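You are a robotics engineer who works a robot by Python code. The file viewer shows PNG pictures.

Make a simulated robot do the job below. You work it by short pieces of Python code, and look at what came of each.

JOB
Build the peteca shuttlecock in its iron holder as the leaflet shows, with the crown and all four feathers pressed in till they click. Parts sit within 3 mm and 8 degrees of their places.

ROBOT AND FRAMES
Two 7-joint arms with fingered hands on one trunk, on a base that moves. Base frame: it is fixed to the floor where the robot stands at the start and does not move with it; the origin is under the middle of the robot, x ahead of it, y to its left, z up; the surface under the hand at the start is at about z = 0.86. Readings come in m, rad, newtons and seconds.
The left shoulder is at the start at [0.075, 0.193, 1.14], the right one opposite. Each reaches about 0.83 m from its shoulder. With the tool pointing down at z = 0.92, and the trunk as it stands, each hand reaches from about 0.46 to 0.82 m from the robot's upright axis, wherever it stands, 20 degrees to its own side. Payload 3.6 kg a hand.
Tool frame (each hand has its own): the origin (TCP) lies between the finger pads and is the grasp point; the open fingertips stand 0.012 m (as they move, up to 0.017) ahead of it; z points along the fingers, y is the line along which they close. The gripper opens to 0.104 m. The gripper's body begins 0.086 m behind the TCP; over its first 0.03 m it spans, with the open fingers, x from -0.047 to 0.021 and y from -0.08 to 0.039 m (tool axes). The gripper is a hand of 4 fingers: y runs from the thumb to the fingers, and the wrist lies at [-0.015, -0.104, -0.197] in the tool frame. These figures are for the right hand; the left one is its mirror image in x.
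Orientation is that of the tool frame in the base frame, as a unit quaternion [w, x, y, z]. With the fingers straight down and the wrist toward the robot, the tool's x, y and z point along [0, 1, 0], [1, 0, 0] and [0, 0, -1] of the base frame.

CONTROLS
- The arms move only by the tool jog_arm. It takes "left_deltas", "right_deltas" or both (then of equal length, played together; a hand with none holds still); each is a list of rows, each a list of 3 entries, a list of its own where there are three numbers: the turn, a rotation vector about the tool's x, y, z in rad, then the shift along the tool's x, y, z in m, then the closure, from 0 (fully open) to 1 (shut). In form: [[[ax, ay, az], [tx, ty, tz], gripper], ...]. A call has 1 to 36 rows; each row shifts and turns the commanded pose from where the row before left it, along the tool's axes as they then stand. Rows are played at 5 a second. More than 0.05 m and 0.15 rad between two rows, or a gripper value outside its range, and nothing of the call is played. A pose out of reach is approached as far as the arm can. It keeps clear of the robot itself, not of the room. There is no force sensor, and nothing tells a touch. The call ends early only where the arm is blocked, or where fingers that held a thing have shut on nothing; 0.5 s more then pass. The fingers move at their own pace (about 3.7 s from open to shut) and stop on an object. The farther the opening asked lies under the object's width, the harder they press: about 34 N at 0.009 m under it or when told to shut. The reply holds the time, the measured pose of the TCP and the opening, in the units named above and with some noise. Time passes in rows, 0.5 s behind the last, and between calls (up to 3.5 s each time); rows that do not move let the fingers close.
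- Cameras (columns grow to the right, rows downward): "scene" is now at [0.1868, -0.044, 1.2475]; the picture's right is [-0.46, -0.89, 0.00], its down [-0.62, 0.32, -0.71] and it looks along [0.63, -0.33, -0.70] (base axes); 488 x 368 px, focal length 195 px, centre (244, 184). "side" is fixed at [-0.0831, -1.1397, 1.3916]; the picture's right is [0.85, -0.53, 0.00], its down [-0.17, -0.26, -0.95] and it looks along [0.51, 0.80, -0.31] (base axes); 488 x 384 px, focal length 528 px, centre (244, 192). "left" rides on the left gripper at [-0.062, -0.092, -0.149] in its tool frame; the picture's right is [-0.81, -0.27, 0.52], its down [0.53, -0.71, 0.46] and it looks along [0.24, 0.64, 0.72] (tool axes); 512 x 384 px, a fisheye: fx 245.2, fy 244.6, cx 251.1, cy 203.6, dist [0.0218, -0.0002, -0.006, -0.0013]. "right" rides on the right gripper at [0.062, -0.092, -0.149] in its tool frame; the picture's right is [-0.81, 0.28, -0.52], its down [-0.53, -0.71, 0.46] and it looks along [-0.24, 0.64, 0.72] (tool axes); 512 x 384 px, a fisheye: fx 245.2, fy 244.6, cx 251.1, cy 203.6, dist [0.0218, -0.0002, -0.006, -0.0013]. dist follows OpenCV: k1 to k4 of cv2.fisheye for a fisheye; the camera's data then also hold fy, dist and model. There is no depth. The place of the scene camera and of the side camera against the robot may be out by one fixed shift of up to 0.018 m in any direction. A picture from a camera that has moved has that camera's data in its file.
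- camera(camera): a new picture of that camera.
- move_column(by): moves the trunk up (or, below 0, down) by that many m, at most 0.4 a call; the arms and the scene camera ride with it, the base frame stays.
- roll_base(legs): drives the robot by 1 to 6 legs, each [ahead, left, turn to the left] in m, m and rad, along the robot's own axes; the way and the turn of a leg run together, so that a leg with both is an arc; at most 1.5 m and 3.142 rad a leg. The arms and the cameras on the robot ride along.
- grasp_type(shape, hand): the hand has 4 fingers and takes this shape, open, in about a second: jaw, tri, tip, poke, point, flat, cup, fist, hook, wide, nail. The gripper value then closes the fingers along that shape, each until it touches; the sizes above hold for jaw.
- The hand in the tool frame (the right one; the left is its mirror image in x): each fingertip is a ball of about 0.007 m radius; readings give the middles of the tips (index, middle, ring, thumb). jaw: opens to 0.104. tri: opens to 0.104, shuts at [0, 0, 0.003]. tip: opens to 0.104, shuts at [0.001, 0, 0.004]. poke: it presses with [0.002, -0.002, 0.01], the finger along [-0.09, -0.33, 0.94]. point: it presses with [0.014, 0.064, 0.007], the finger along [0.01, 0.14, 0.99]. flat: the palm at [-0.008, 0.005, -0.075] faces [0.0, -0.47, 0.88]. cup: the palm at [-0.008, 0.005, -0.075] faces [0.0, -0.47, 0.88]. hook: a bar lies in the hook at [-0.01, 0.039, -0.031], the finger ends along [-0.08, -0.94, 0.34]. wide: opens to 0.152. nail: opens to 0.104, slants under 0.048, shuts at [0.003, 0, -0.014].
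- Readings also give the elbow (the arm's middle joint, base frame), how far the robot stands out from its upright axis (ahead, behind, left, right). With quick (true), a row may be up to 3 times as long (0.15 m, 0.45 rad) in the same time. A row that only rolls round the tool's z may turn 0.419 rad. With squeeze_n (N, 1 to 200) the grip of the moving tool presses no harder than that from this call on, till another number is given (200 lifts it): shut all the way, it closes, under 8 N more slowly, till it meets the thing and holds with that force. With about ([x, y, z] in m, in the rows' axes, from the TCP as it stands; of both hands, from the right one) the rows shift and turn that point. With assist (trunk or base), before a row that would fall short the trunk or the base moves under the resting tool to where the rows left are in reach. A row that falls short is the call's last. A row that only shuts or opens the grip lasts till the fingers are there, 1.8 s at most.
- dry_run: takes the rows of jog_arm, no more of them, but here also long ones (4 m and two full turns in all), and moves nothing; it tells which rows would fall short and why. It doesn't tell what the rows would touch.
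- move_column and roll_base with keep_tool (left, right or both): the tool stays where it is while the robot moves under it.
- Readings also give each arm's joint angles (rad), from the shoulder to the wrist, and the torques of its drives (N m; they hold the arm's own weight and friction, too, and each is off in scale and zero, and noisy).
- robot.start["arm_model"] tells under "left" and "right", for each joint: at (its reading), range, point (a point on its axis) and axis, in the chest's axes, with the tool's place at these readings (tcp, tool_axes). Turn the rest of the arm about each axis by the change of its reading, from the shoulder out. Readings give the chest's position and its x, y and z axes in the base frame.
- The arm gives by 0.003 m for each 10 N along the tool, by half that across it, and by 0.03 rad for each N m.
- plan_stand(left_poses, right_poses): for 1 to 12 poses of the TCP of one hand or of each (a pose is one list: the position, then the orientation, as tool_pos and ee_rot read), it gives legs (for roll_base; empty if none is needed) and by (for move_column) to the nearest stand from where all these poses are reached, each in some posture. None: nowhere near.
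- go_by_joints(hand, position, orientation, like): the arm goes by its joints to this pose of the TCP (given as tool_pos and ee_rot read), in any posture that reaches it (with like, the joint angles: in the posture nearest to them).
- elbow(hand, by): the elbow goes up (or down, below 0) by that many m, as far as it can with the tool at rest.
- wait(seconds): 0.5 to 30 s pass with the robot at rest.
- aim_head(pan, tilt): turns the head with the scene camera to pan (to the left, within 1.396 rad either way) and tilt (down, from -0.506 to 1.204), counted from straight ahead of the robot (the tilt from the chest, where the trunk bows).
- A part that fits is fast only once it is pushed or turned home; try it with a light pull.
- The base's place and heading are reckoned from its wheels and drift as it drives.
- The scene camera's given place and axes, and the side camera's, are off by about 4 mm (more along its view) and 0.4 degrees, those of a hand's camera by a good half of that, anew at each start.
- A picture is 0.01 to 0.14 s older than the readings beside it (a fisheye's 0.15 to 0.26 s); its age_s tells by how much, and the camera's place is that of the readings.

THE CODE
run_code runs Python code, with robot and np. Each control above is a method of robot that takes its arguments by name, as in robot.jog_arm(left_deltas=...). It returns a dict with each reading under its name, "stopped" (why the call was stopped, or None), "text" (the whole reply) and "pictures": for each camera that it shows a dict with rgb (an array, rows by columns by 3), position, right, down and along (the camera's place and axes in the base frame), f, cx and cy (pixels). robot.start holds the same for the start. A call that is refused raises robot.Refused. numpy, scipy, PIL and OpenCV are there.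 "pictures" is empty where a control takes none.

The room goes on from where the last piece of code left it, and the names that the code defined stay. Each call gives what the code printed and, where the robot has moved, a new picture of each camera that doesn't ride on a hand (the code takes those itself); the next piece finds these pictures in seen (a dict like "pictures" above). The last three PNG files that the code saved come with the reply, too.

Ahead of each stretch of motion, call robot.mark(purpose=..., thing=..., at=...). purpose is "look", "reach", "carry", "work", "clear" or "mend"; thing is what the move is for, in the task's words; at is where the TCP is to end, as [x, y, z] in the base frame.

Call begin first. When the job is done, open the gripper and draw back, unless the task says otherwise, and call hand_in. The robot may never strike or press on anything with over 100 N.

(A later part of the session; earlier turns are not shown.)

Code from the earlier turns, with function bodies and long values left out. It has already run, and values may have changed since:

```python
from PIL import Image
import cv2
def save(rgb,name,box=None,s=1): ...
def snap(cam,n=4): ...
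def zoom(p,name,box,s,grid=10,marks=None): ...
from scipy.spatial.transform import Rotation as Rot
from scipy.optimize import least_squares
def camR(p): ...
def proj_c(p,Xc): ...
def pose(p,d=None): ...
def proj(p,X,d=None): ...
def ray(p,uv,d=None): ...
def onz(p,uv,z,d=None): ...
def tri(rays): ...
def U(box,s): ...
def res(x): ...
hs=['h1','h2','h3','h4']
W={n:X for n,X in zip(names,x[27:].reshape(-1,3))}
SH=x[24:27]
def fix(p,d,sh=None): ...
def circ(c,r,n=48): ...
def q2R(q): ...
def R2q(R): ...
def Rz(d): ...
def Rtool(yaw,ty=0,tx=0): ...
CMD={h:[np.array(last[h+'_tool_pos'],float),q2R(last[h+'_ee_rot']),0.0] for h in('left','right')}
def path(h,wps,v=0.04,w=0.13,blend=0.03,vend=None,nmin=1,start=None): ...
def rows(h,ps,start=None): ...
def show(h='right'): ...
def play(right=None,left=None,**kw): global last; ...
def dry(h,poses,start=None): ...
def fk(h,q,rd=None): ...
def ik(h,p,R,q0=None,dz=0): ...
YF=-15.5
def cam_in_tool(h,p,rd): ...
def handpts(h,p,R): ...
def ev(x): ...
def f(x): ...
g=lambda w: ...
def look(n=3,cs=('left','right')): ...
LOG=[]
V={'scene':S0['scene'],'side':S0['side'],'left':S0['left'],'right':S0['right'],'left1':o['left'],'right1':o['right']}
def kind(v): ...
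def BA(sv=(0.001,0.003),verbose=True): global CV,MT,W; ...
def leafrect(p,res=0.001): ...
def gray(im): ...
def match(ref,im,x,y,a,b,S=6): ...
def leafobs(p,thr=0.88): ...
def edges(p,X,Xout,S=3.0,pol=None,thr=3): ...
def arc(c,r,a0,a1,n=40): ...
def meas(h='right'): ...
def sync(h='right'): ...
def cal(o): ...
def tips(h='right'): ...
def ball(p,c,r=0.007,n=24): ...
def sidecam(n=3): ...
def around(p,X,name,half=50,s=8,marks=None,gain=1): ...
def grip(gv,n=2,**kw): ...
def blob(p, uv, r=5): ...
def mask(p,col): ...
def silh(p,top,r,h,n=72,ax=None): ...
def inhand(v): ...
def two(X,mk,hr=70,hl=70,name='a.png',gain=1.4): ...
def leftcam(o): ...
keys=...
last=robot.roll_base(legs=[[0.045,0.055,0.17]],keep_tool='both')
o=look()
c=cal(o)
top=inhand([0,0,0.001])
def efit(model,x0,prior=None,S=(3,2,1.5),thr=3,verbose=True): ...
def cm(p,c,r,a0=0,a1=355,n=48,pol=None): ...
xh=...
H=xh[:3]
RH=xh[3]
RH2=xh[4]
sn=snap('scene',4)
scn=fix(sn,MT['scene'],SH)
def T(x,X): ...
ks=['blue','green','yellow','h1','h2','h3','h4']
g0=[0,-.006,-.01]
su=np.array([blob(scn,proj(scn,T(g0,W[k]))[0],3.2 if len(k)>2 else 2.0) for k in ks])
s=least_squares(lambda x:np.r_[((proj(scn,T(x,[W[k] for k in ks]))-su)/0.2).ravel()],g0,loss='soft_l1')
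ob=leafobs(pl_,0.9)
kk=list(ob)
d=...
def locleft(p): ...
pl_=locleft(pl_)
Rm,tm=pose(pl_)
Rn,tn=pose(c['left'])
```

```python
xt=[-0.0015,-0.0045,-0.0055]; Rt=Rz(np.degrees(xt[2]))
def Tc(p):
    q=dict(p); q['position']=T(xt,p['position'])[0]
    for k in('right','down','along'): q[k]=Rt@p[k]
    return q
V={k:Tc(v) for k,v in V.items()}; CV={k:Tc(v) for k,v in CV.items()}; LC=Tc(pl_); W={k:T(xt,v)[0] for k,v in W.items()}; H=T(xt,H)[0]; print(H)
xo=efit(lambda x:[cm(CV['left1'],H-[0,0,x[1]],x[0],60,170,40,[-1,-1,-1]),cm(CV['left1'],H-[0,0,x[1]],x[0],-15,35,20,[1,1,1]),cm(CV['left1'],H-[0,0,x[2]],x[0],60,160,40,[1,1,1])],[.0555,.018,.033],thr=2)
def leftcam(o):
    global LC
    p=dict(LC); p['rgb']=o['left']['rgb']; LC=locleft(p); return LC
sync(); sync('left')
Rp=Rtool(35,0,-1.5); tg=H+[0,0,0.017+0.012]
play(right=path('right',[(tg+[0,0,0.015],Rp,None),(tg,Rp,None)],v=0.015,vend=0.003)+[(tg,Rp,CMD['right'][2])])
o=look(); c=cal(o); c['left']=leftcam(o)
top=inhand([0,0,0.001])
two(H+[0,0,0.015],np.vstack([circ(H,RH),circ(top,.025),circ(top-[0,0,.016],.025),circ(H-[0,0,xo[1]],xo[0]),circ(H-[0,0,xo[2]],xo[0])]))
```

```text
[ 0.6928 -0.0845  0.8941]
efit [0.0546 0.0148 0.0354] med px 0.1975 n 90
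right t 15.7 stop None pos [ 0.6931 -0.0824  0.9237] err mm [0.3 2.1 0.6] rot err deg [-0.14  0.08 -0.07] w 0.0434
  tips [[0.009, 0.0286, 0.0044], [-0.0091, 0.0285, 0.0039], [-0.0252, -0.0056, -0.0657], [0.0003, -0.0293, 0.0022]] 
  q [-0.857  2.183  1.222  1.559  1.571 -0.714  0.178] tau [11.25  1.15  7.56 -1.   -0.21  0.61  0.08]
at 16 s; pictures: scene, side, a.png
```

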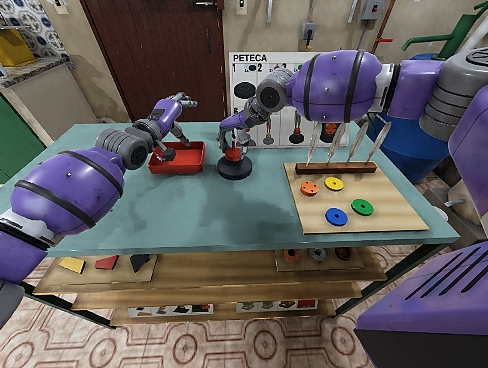

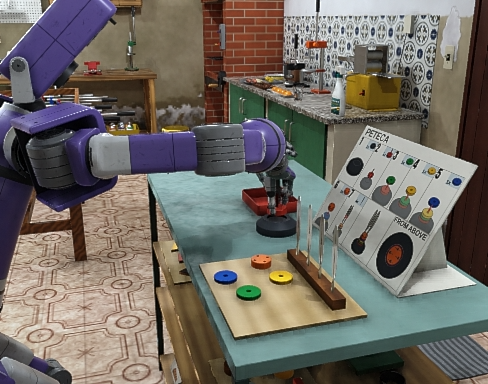

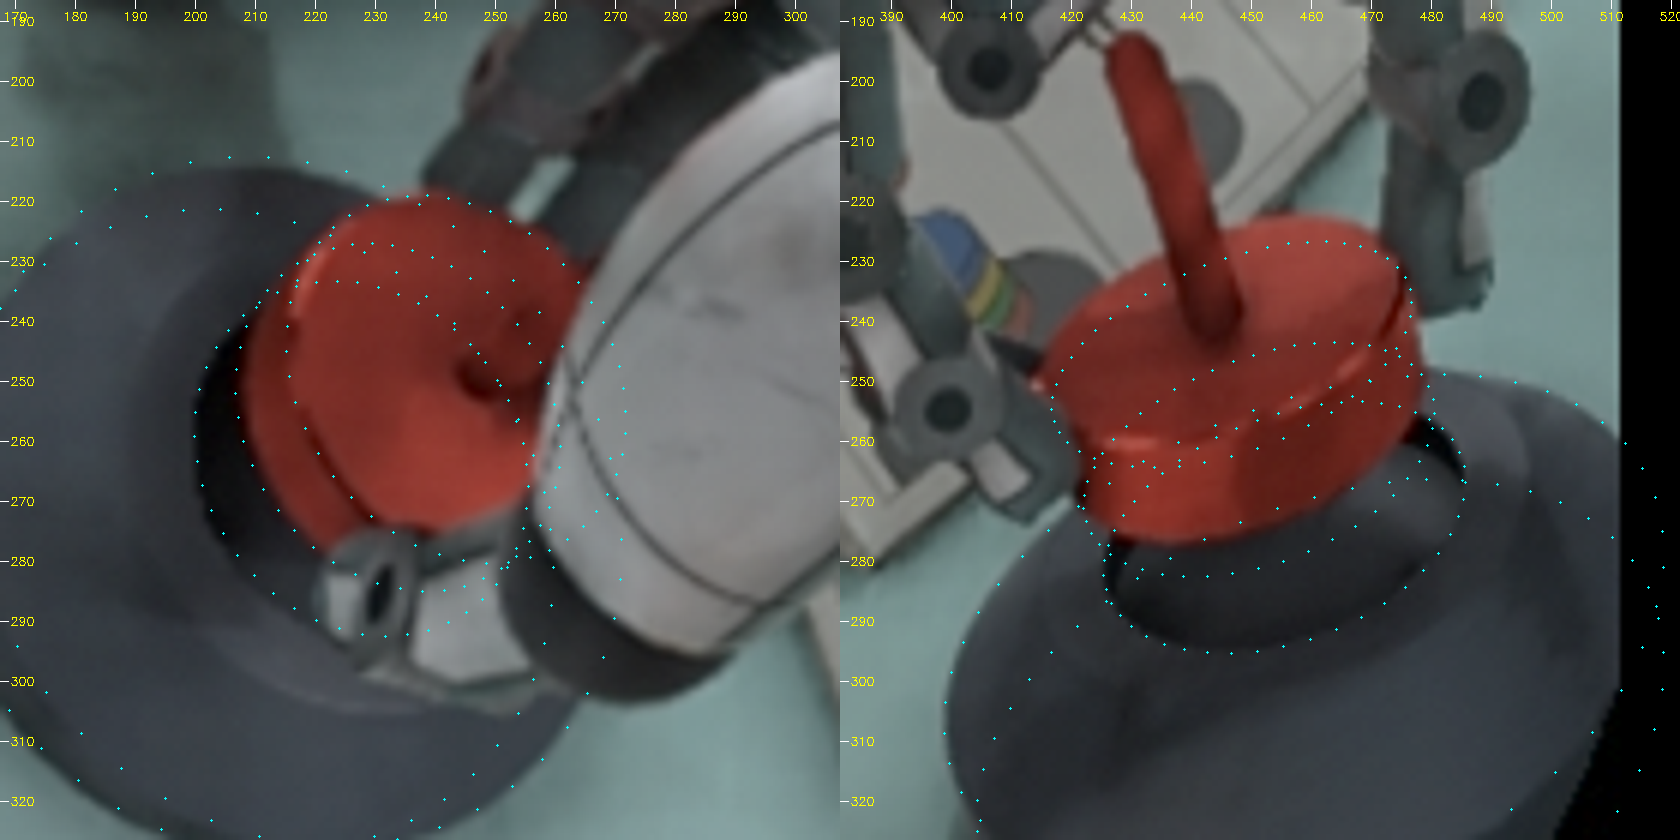

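```python
def az(p,X): v=p['position']-X; return np.degrees(np.arctan2(v[1],v[0]))
def shifted(p,t): q=dict(p); q['position']=p['position']+t; return q
def draw(ms,X,name='a.png',h=70,gain=1.5):
    out=[]
    for side_ in('right','left'):
        mm=[m for m in ms if m[0]['rgb'] is c[side_]['rgb']]
        if mm: out.append(around(mm[0][0],X,None,h,840//(2*h),np.vstack([m[1] for m in mm]),gain))
    Image.fromarray(np.hstack(out)).save(name)
print(az(c['left'],H),az(c['right'],H))
xo=efit(lambda x:[cm(CV['left1'],H-[0,0,x[1]],x[0],70,160,40,[-1,-1,-1]),cm(CV['left1'],H-[0,0,x[1]],x[0],0,40,20,[1,1,1]),cm(CV['left1'],H-[0,0,x[2]],x[0],60,150,40,[1,1,1]),
  cm(CV['left'],H-[0,0,x[1]],x[0],-90,90,40,[1,1,1]),cm(CV['right'],H-[0,0,x[2]],x[0],130,290,30,[1,1,1]),cm(CV['side'],H-[0,0,x[2]],x[0],160,300,30,[1,1,1])],[.055,.017,.034],thr=2,S=(2,1.5,1))
def holdR(p,yaw):
    return [cm(p,H-[0,0,xo[1]],xo[0],yaw+15,yaw+75,25,[1,1,1]),cm(p,H-[0,0,xo[2]],xo[0],yaw+100,yaw+200,30,[1,1,1])]
def mod(x):
    pr=shifted(c['right'],x[5:8]); pl=c['left']; t=x[:3]; b=t-[0,0,x[4]]; r=x[3]; RG=[-1,1,.5]
    return holdR(pr,35)+[cm(pr,H,RH,95,150,20,[1,1,1]),cm(pr,t,r,20,75,20,RG),cm(pr,b,r,110,170,20,RG),cm(pl,t,r,-140,-75,25,RG),cm(pl,t,r,-40,20,25,RG),cm(pl,b,r,50,190,40,RG)]
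x=efit(mod,np.r_[top+[0,0,.003],.025,.016,0,0,0],prior=[.01]*3+[.001,.001]+[.002]*3,S=(4,3,2,1.5))
print('offset from holder axis mm',(x[:3]-H)*1000,'top-tcp',(x[:3]-meas()[0])*1000)
draw(mod(x),H+[0,0,.012])
```

```text
119.2902922914303 -177.55152981478946
efit [0.0546 0.0149 0.0353] med px 0.1475 n 190
efit [ 0.6936 -0.0824  0.9268  0.0251  0.0151  0.0006  0.0008  0.0022] med px 0.2125 n 211
offset from holder axis mm [ 0.8199  2.1063 32.7466] top-tcp [ 0.4963 -0.0202  3.1451]
at 16 s; pictures: a.png
```

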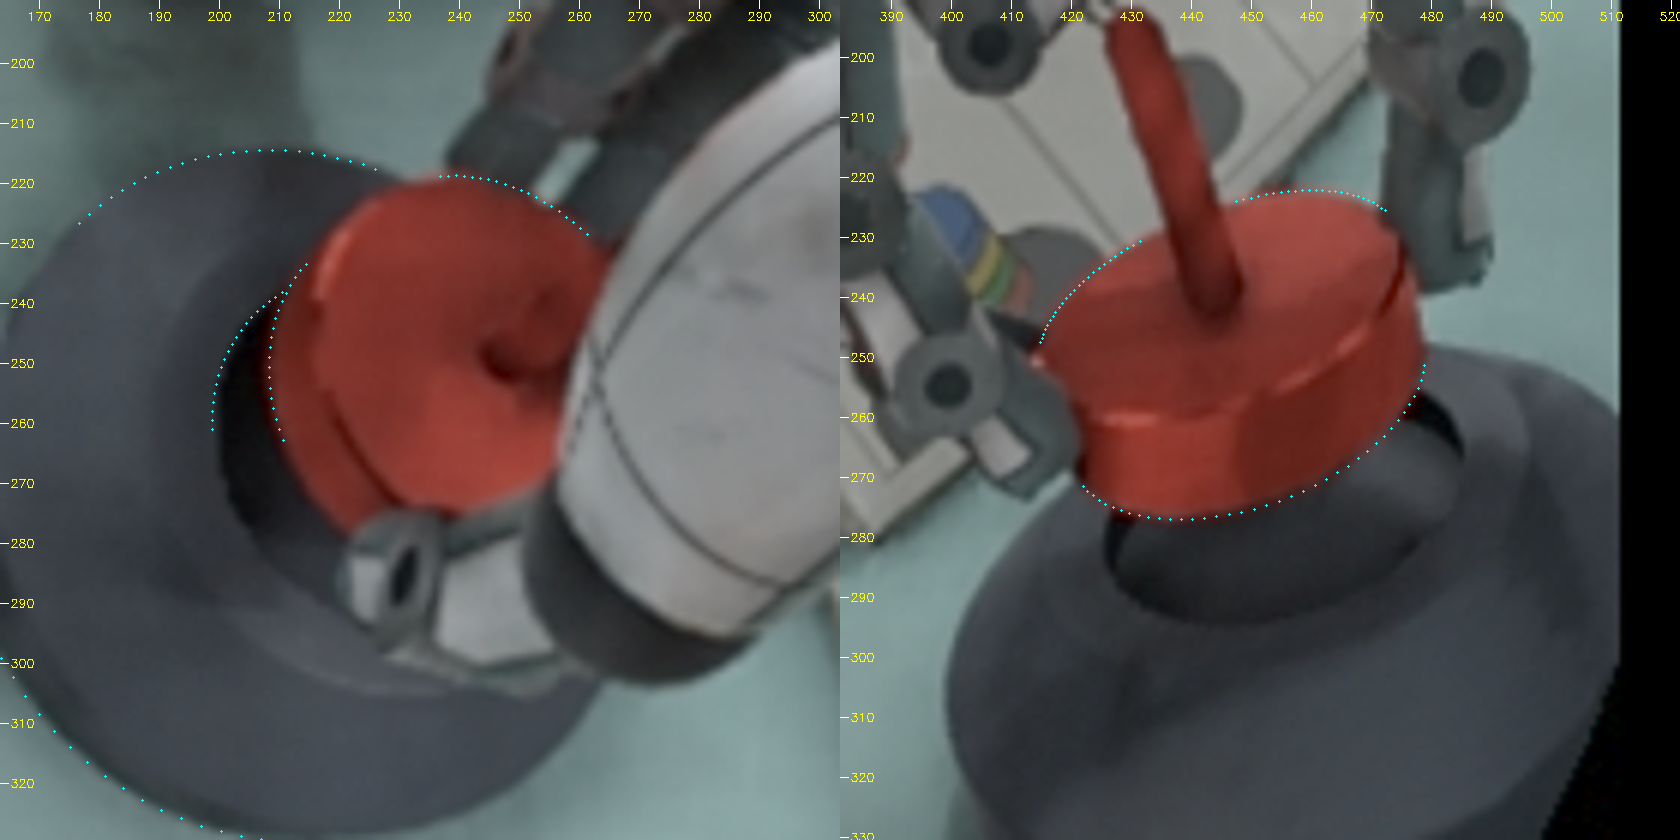

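```python
def rel(ds,v=0.006,vend=0.002,hold=0,gv=None,**kw):
    p=CMD['right'][0].copy(); w=[]
    for d in ds: p=p+np.array(d)/1000.; w.append((p,None,gv))
    ps=path('right',w,v=v,vend=vend,blend=0.002); return play(right=ps+[ps[-1]]*hold,**kw)
rel([(-0.8,-2.1,-9),(0,0,-10.5)])
o=look(); c=cal(o); c['left']=leftcam(o)
def mod(x):
    pr=shifted(c['right'],x[5:8]); pl=c['left']; t=x[:3]; b=t-[0,0,x[4]]; r=x[3]; RG=[-1,1,.5]
    return holdR(pr,35)+[cm(pr,t,r,20,75,20,RG),cm(pl,t,r,-140,-75,25,RG),cm(pl,t,r,-40,20,25,RG)]
x=efit(mod,np.r_[meas()[0]+[0,0,.003],.0251,.0151,0,0,0.002],prior=[.01]*3+[.0002,.001]+[.002]*3,S=(3,2,1.5))
print('offset from holder axis mm',(x[:3]-H)*1000,'top-tcp',(x[:3]-meas()[0])*1000)
draw(mod(x),H+[0,0,.012])
```

```text
right t 17.1 stop None pos [ 0.6915 -0.0848  0.9092] err mm [-0.5  1.8  5.6] rot err deg [-0.14  0.08 -0.07] w 0.0428
  tips [[0.0087, 0.03, 0.0041], [-0.0091, 0.0285, 0.0039], [-0.0257, -0.0044, -0.0662], [0.0003, -0.0293, 0.0022]] 
  q [-0.85   2.19   1.154  1.557  1.574 -0.651  0.183] tau [ 9.11  1.91  5.16 -1.   -0.03 -0.07 -0.1 ]
efit [ 0.6924 -0.085   0.9078  0.0251  0.0151  0.0002  0.0005 -0.0005] med px 0.1 n 133
offset from holder axis mm [-0.412  -0.4756 13.68  ] top-tcp [ 0.8644 -0.2021 -1.4214]
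at 17 s; pictures: scene, side, a.png
```

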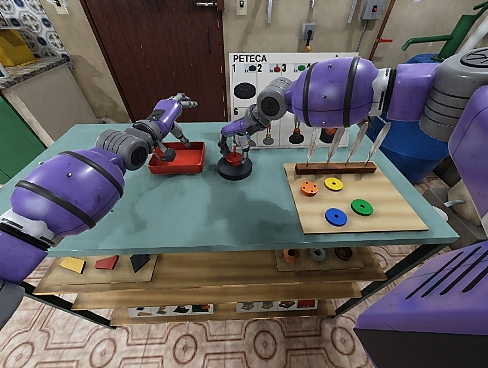

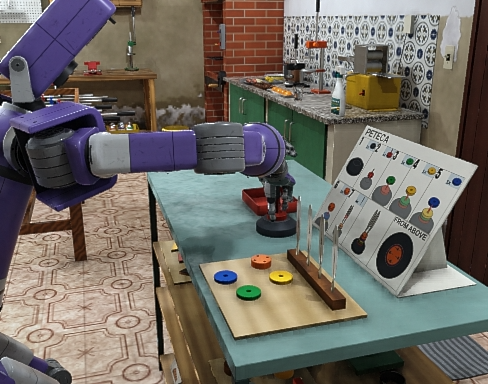

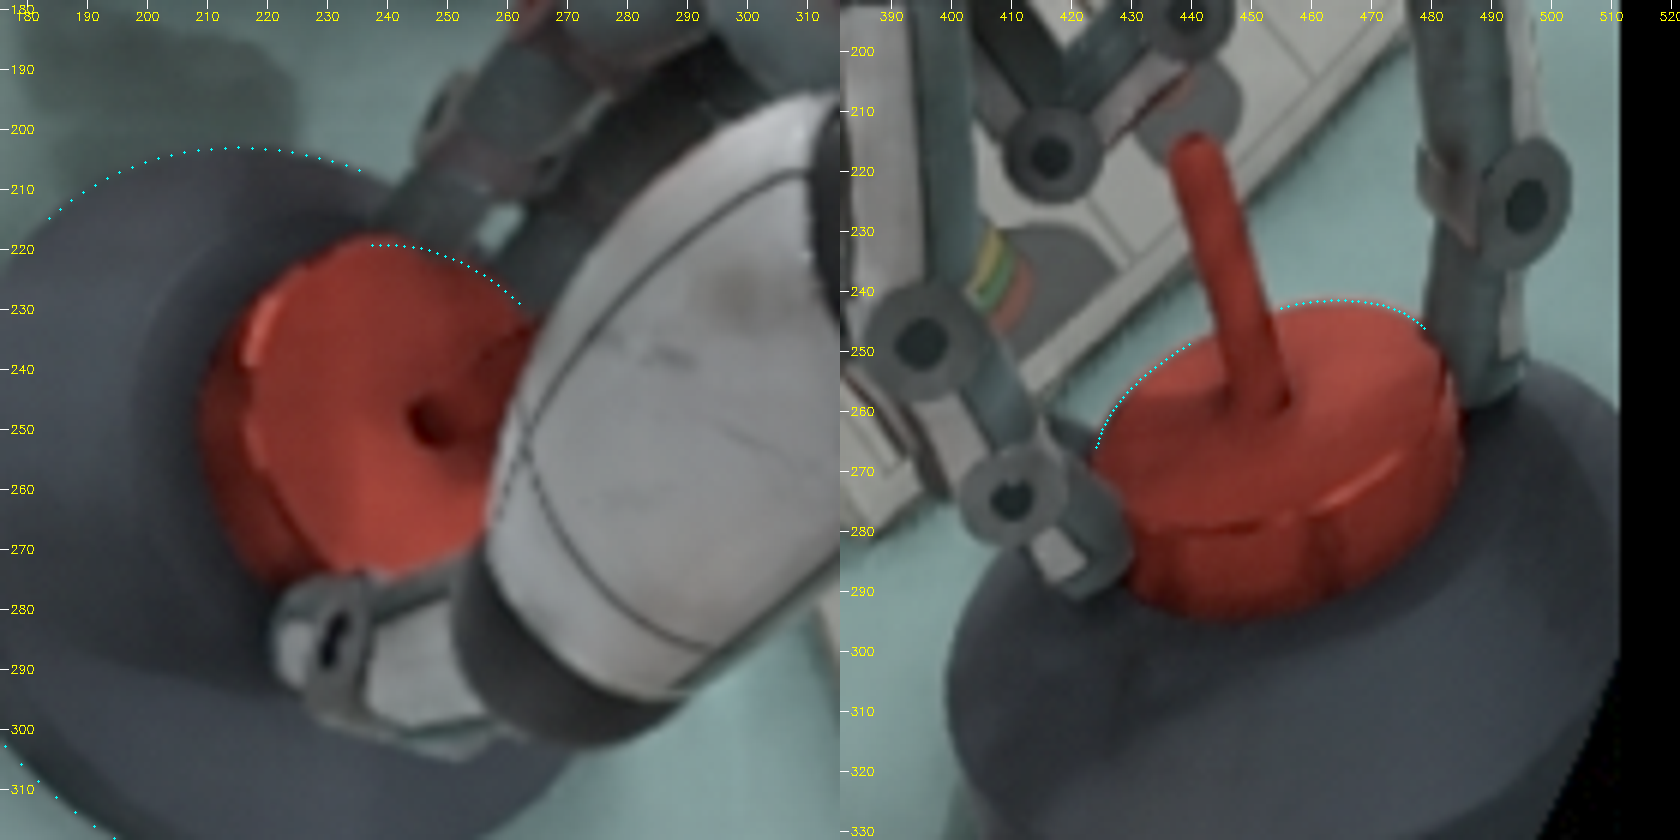

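```python
def force(rd,rd0,h='right'):
    p,R,pts,ax=fk(h,rd[h+'_joint angles'],rd); J=np.cross(ax,p-pts)
    dt=np.array(rd[h+'_joint torques'])-np.array(rd0[h+'_joint torques'])
    w=np.array([1,1,1,1,4,4,4.]); return -np.linalg.lstsq(J*w[:,None],dt*w,rcond=None)[0]
print(force(LOG[-1]['rd'],LOG[-2]['rd']))
def enh(rgb,gm=2.0): return (255*(rgb/255.)**(1/gm)).astype(np.uint8)
mk=proj(c['left'],circ(H,RH,36))
A=zoom(enh(LOG[-2]['left']['rgb']),None,(405,210,500,305),9,marks=mk);B=zoom(enh(o['left']['rgb']),None,(405,210,500,305),9,marks=mk)
Image.fromarray(np.hstack([A,B])).save('a.png')
A=zoom(enh(LOG[-2]['right']['rgb']),None,(185,205,275,295),9);B=zoom(enh(o['right']['rgb']),None,(185,205,275,295),9)
Image.fromarray(np.hstack([A,B])).save('b.png')
```

```text
[ 1.1751 -0.031   4.3   ]
at 17 s; pictures: a.png, b.png
```

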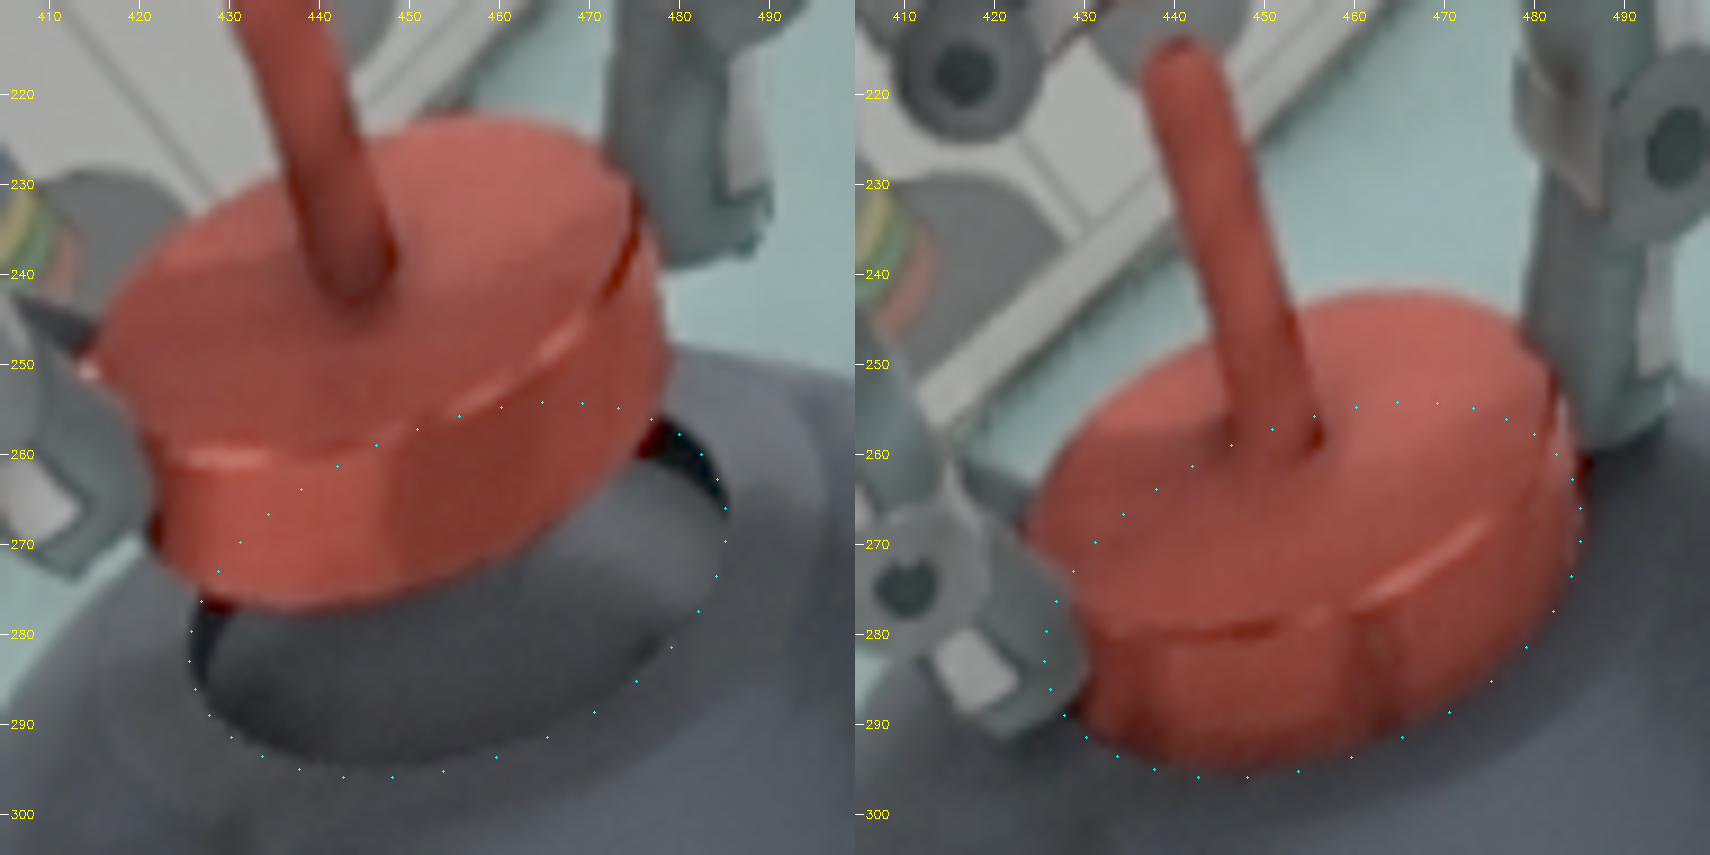

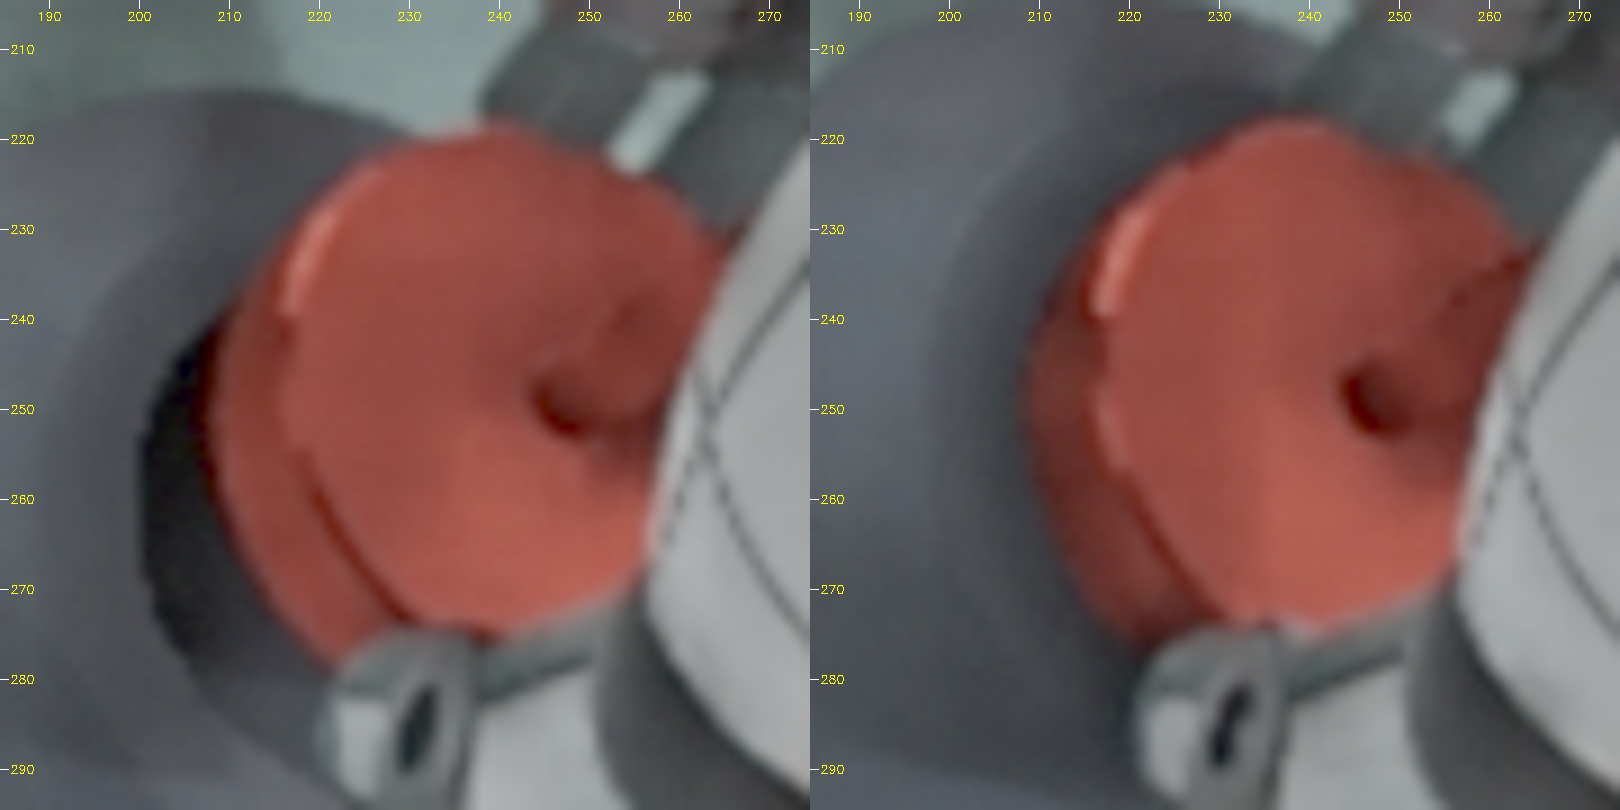

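```python
robot.mark(purpose='clear',thing='red base',at=(H+[0,0,0.085]).tolist())
p,R,_=CMD['right']
play(right=[(p+[0,0,.003],R,g(0.040)),(p+[0,0,.003],R,g(0.060))])
o=look(2); c=cal(o); c['left']=leftcam(o)
x=efit(mod,np.r_[H+[0,0,.009],.0251,.0151,0,0,0.0],prior=[.01]*3+[.0002,.001]+[.002]*3,S=(4,3,2,1.5))
print('offset from holder axis mm',(x[:3]-H)*1000)
draw(mod(x),H+[0,0,.012])
```

```text
right t 18.5 stop None pos [ 0.6914 -0.0851  0.9068] err mm [-0.6  1.5  0.2] rot err deg [-0.14  0.08 -0.07] w 0.0603
  tips [[0.0083, 0.0363, 0.0032], [-0.0098, 0.0375, 0.0034], [-0.0252, -0.0073, -0.0567], [-0.0007, -0.0391, 0.003]] 
  q [-0.85   2.187  1.152  1.56   1.571 -0.649  0.185] tau [11.33  1.81  7.33 -1.39 -0.04  0.47 -0.02]
efit [ 0.6923 -0.0818  0.9029  0.0258  0.0151 -0.0003  0.0011 -0.0011] med px 0.115 n 129
offset from holder axis mm [-0.5104  2.7089  8.7991]
at 19 s; pictures: scene, side, a.png
```

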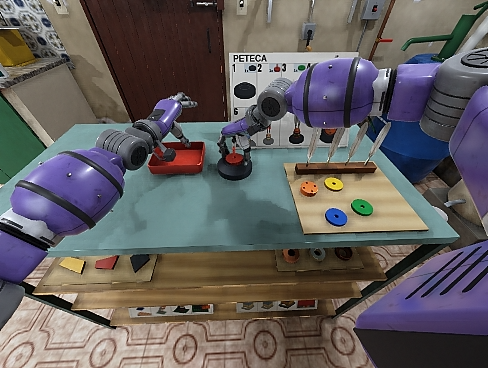

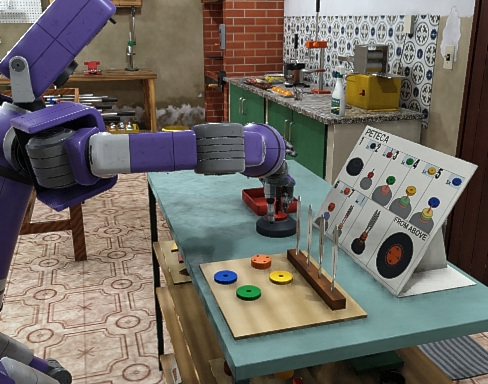

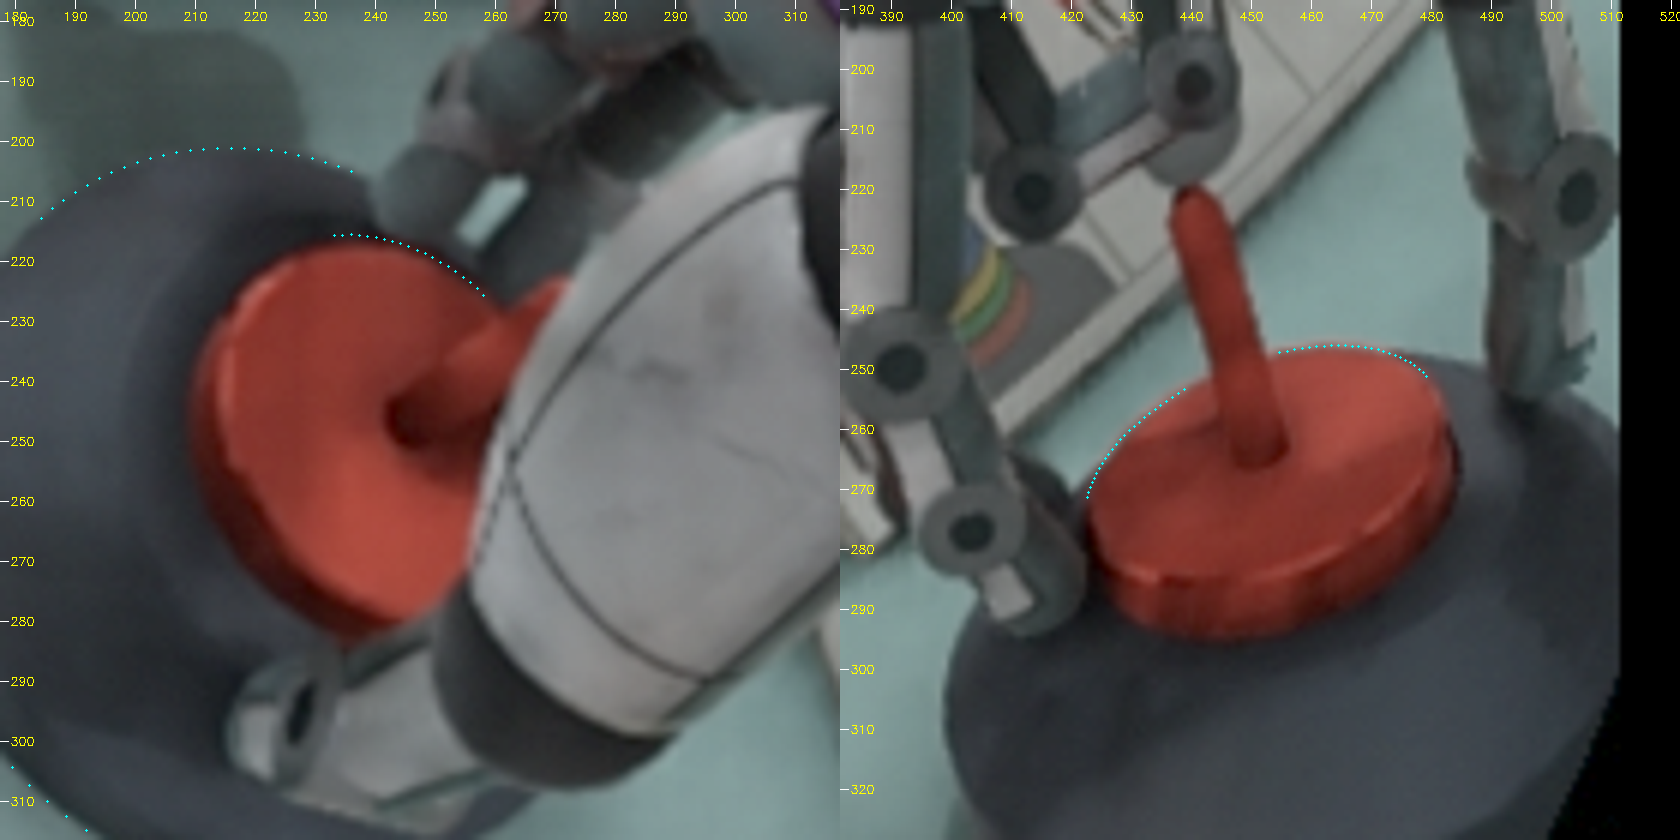

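```python
def go(wps,hold=0,**kw):
    pk={k:kw.pop(k) for k in list(kw) if k in('v','w','blend','vend','nmin')}
    ps=path('right',wps,**pk); ps=ps+[ps[-1]]*hold
    t=dry('right',ps[:36])
    if not t.startswith('every row'): print('DRY',t); raise SystemExit
    print('rows',len(ps)); return play(right=ps,**kw)
def off(): return CMD['right'][0]-meas()[0]
sync()
Gp=W['green']; tg=Gp+[0,0,0.035]
robot.mark(purpose='reach',thing='green disc',at=(Gp+[0,0,.006]).tolist())
go([(H+[0,0,0.10],None,g(.062)),([0.55,-0.18,0.985],None,None),(Gp+[0,0,0.075],Rp,None),(tg,Rp,None)],hold=1,v=0.04,blend=0.025,vend=0.004)
o=look(); c=cal(o); c['left']=leftcam(o); oRED=o; LRED=c['left']
A=around(c['right'],Gp,None,140,3,np.vstack([circ(W[k],.025) for k in('green','blue','yellow')]+[W[k] for k in hs]),1.3)
B=around(c['left'],H+[0,0,.02],None,60,7,np.vstack([circ(H,RH),circ(H+[0,0,.009],.026),circ(H+[0,0,.047],.004,12)]),1.5)
Image.fromarray(np.hstack([A,B])).save('a.png')
```

```text
rows 18
right t 22.3 stop None pos [ 0.4325 -0.3475  0.9128] err mm [-0.1  0.9  1.9] rot err deg [ 0.17 -0.08 -0.08] w 0.0612
  tips [[0.0093, 0.0386, 0.004], [-0.0085, 0.0381, 0.002], [-0.0253, -0.0077, -0.0559], [-0.0007, -0.0391, 0.003]] 
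  q [-0.527  0.983  1.206  2.03   1.705 -1.19  -0.583] tau [1.7  7.38 6.9  0.77 0.24 0.45 0.02]
at 22 s; pictures: scene, side, a.png
```

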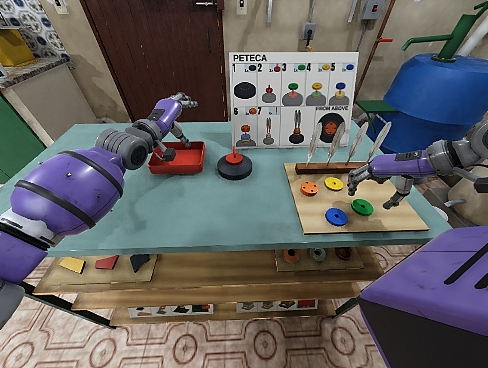

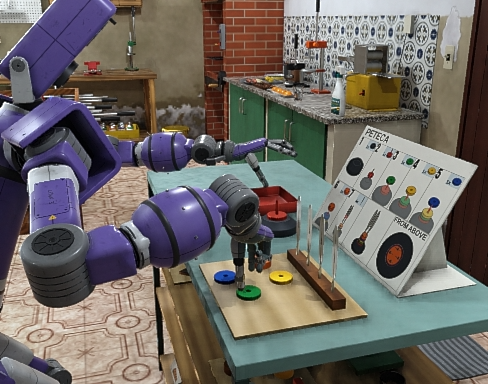

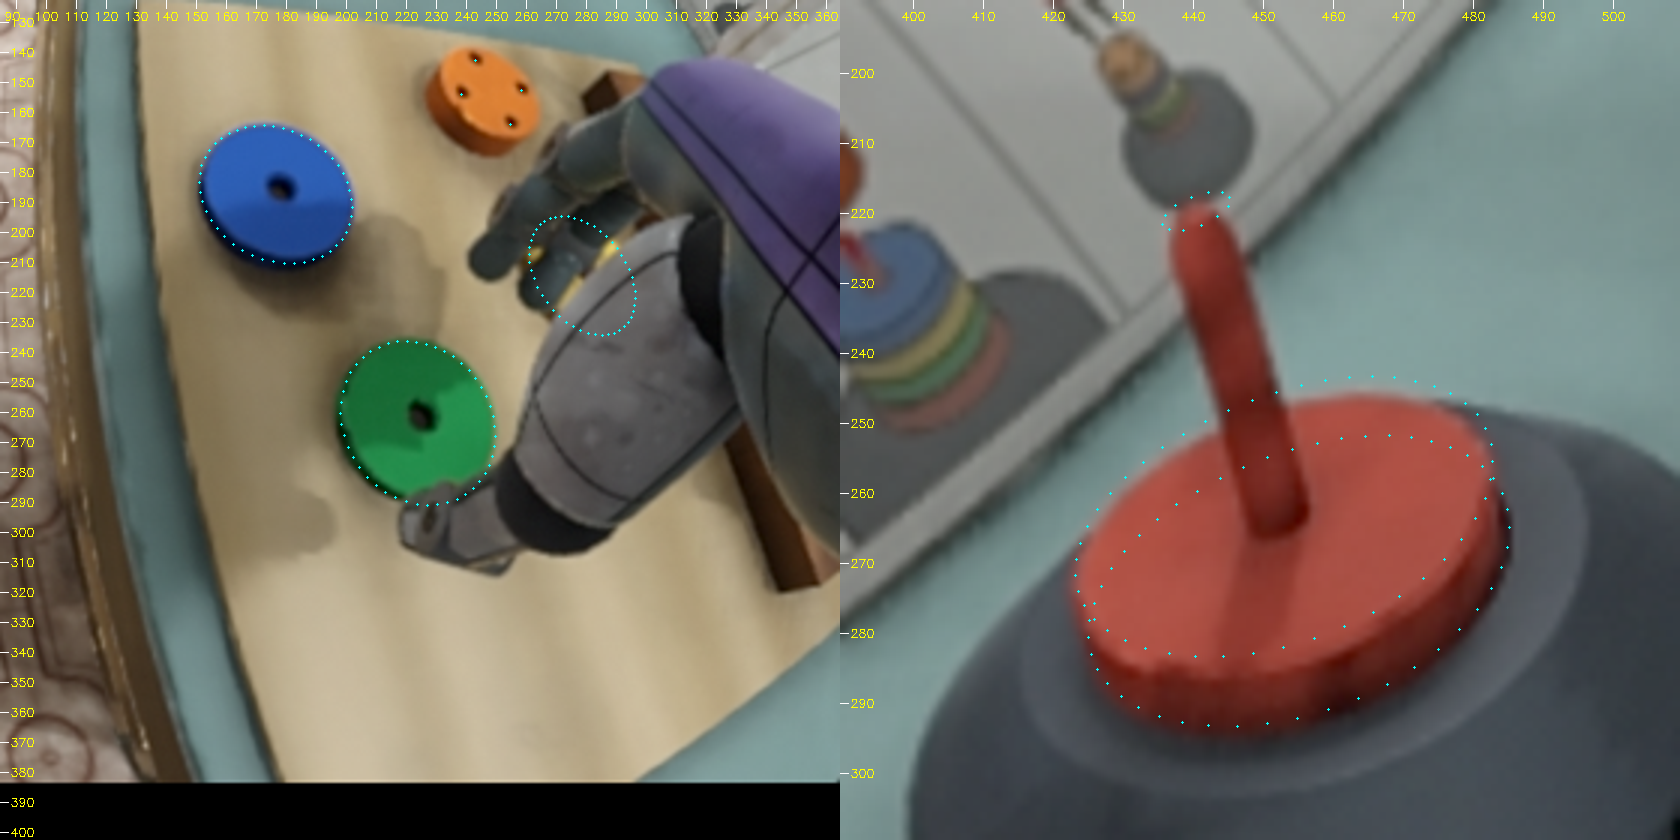

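```python
LREFCAM=Tc(pl_)
# static image patches for tracking the parked left camera
def g2(im): return cv2.GaussianBlur(cv2.cvtColor(im,cv2.COLOR_RGB2GRAY).astype(np.float32),(0,0),0.8)
def onleaf(p,uv):
    n=np.cross(W['TR']-W['TL'],W['leaf']-W['TL']); t,v=ray(p,uv); return t+v*((W['La']-t)@n)/(v@n)
PT=[((327,153),20,'l'),((285,122),14,'l'),((315,120),12,'l'),((338,194),12,'l'),((386,274),10,'l'),((369,176),11,'l'),((308,316),13,.892),((366,365),12,.892),((332,257),10,.861),((190,368),12,.892),((412,322),20,.875),((450,345),14,.865),((350,104),10,'l')]
PX=np.array([onleaf(LREFCAM,u) if z=='l' else onz(LREFCAM,u,z) for u,_,z in PT]); GREF=g2(LREFCAM['rgb'])
def leftcam(o,verbose=True):
    gi=g2(o['left']['rgb']); X=[];UV=[]
    for (u,r,_),Xi in zip(PT,PX):
        mm=match(GREF,gi,u[0],u[1],r,r,5)
        if mm and mm[2]>0.95: X.append(Xi);UV.append((u[0]+mm[0],u[1]+mm[1]))
    s=least_squares(lambda d:np.r_[((proj(LREFCAM,X,d)-UV)/0.08).ravel(),d[:3]/0.001,d[3:]/0.004],np.zeros(6),loss='cauchy',x_scale=0.001) if False else None
    f=lambda d:np.r_[((proj(LREFCAM,X,d)-UV)/0.08).ravel(),d[:3]/0.001,d[3:]/0.004]
    s=least_squares(f,np.zeros(6),loss='soft_l1',x_scale=0.001); s=least_squares(f,s.x,loss='cauchy',x_scale=0.001)
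    if verbose: print('left cam',len(X),(s.x*1000).round(2),'med',np.median(abs(s.fun[:-6])).round(2)*0.08)
    q=fix(LREFCAM,s.x); q['rgb']=o['left']['rgb']; return q
LRED=leftcam(oRED)
ims=[]
for oo in LOG[-3:-1]:
    pl=leftcam(oo); rd=oo['rd']; p=np.array(rd['right_tool_pos']);R=q2R(rd['right_ee_rot']); tp=np.array(rd['right_fingertips'])@R.T+p
    ims.append(around(pl,H+[0,0,.01],None,60,7,np.vstack([ball(pl,t) for t in tp]+[circ(H,RH),circ(H,RH2)]+[[t[0],t[1],H[2]] for t in tp]),1.8))
Image.fromarray(np.hstack(ims)).save('a.png')
RG=[-1,1,.5]
def line(p,A,B,r,sgn,n=15,pol=None):
    X=np.linspace(A,B,n); d=np.cross(np.array(B)-A,X.mean(0)-p['position']); d*=sgn/np.linalg.norm(d); return (p,X+r*d,X+(r+.001)*d,pol)
def mod(x):
    t=x[:3]; return [cm(LRED,t,.0252,-140,-75,25,[1,1,1]),cm(LRED,t,.0252,-40,20,25,[1,1,1])]+[line(LRED,t+[0,0,.018],t+[0,0,.03],x[3],s,15,[1,1,1]) for s in(1,-1)]
x=efit(mod,np.r_[H+[0,0,.009],.004],prior=[.0005,.0005,.002,.001]); print((x[:3]-H)*1000)
around(LRED,H+[0,0,.02],'b.png',50,10,np.vstack([m[1] for m in mod(x)]+[circ(H,RH),circ(H,RH2),circ(x[:3],.0252),circ(x[:3]+[0,0,.037],.0025,12),circ(x[:3],.004,12)]),1.5)
```

```text
left cam 13 [ 0.07 -0.64 -0.72 -2.89  1.18 -0.11] med 0.054400000000000004
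left cam 10 [ 0.65  0.07 -0.84  0.23 -0.68 -0.49] med 0.027200000000000002
left cam 10 [ 0.58  0.28 -0.51 -0.06  1.19 -1.54] med 0.036000000000000004
efit [ 0.6931 -0.0841  0.9031  0.0039] med px 0.095 n 78
[0.3687 0.463  9.0272]
at 22 s; pictures: a.png, b.png
```

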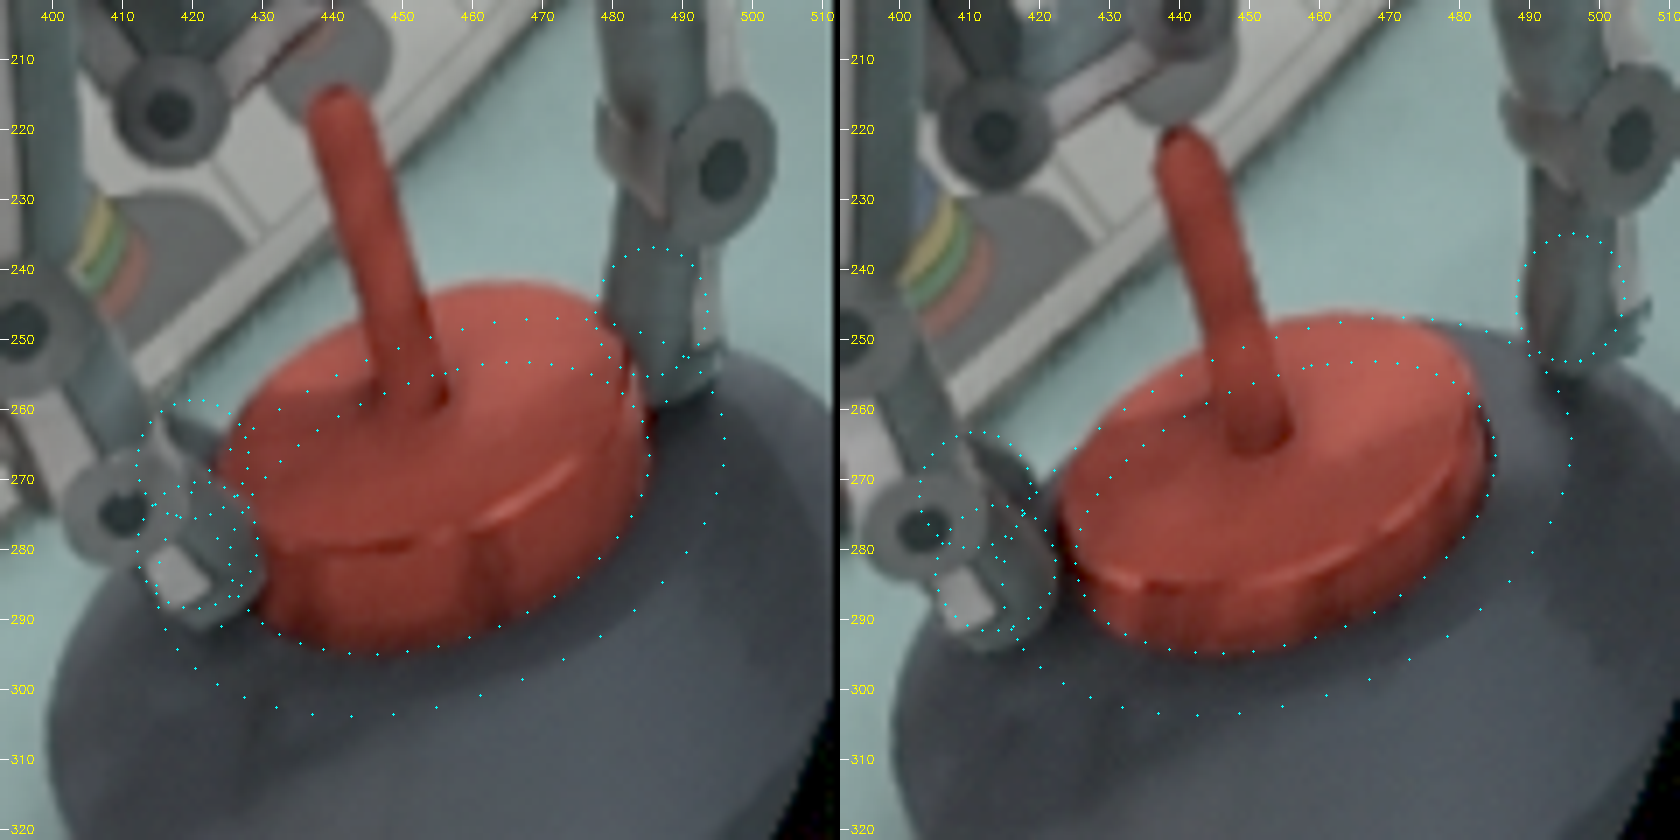

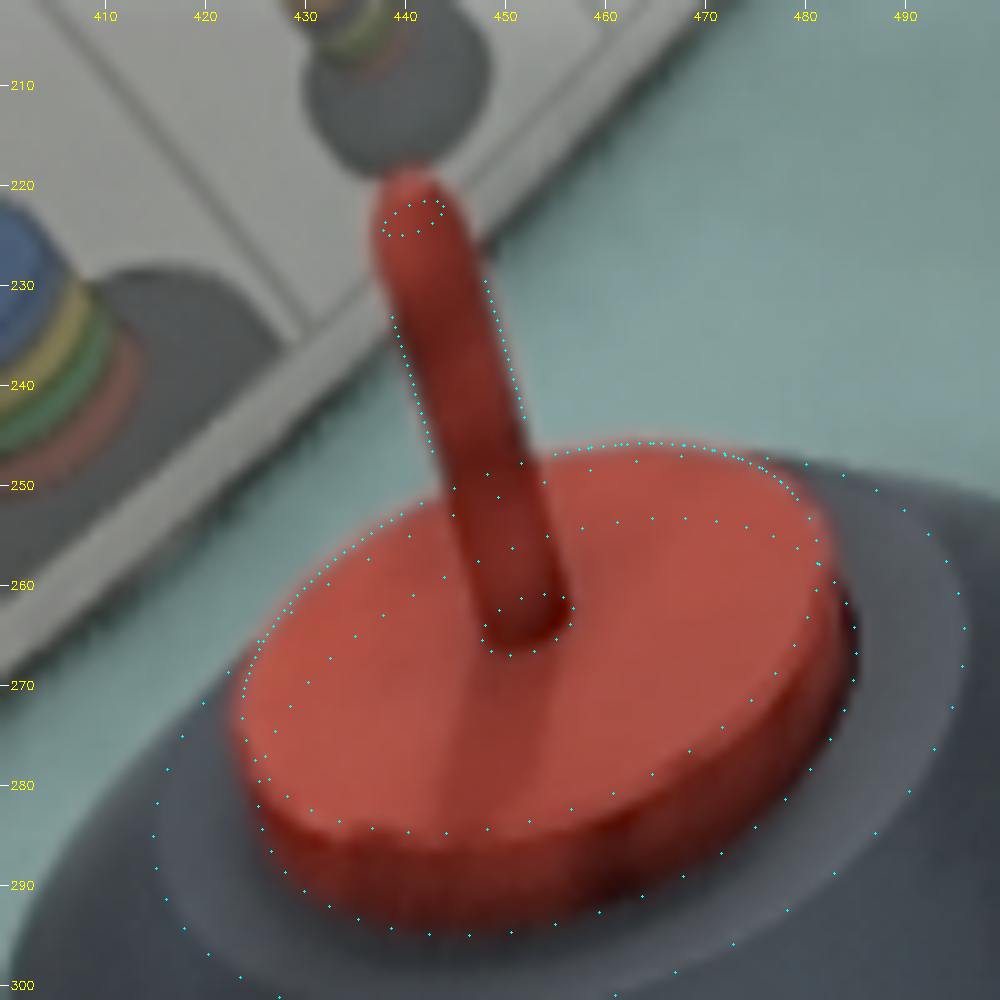

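```python
STEM=np.array([0.6931,-0.0841,0.9031])
tg=np.array([Gp[0],Gp[1]-0.0009,0.8812])
go([(tg,None,g(.058))],v=0.01,vend=0.002); rd1=last; print(force(last,o['rd']))
grip(g(0.036),2,squeeze_n=10); print(force(last,o['rd']))
o=look(); c=cal(o); sdv=sidecam()
A=around(c['right'],Gp,None,70,6,np.vstack([circ(Gp,.025),circ(Gp,.005,12)]),1.4)
B=around(sdv,Gp,None,35,12,np.vstack([circ(Gp,.025)]),1.4)
Image.fromarray(np.hstack([A,B])).save('a.png')
```

```text
rows 6
right t 23.8 stop None pos [ 0.4308 -0.349   0.8829] err mm [-1.8  0.3  1.7] rot err deg [ 0.17 -0.08 -0.08] w 0.0582
  tips [[0.0088, 0.036, 0.0039], [-0.0078, 0.0358, 0.004], [-0.0253, -0.0077, -0.0559], [0.0006, -0.0371, 0.0033]] 
  q [-0.518  0.965  1.117  2.012  1.677 -1.124 -0.627] tau [1.15 6.57 6.94 1.5  0.24 0.44 0.  ]
[ 0.245  -0.1833  0.3165]
right t 25.3 stop None pos [ 0.4311 -0.348   0.8861] err mm [-1.5  1.3  4.9] rot err deg [ 0.11 -0.18 -0.08] w 0.0395
  tips [[0.0082, 0.0258, 0.0035], [-0.0087, 0.0278, 0.0032], [-0.026, -0.0064, -0.0624], [0.0001, -0.0269, 0.0026]] 
  q [-0.518  0.967  1.124  2.014  1.677 -1.127 -0.621] tau [ 0.01  6.46  5.05  0.84 -0.19 -0.02 -0.03]
[ 0.0031 -0.1006  5.8778]
at 25 s; pictures: scene, side, a.png
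```

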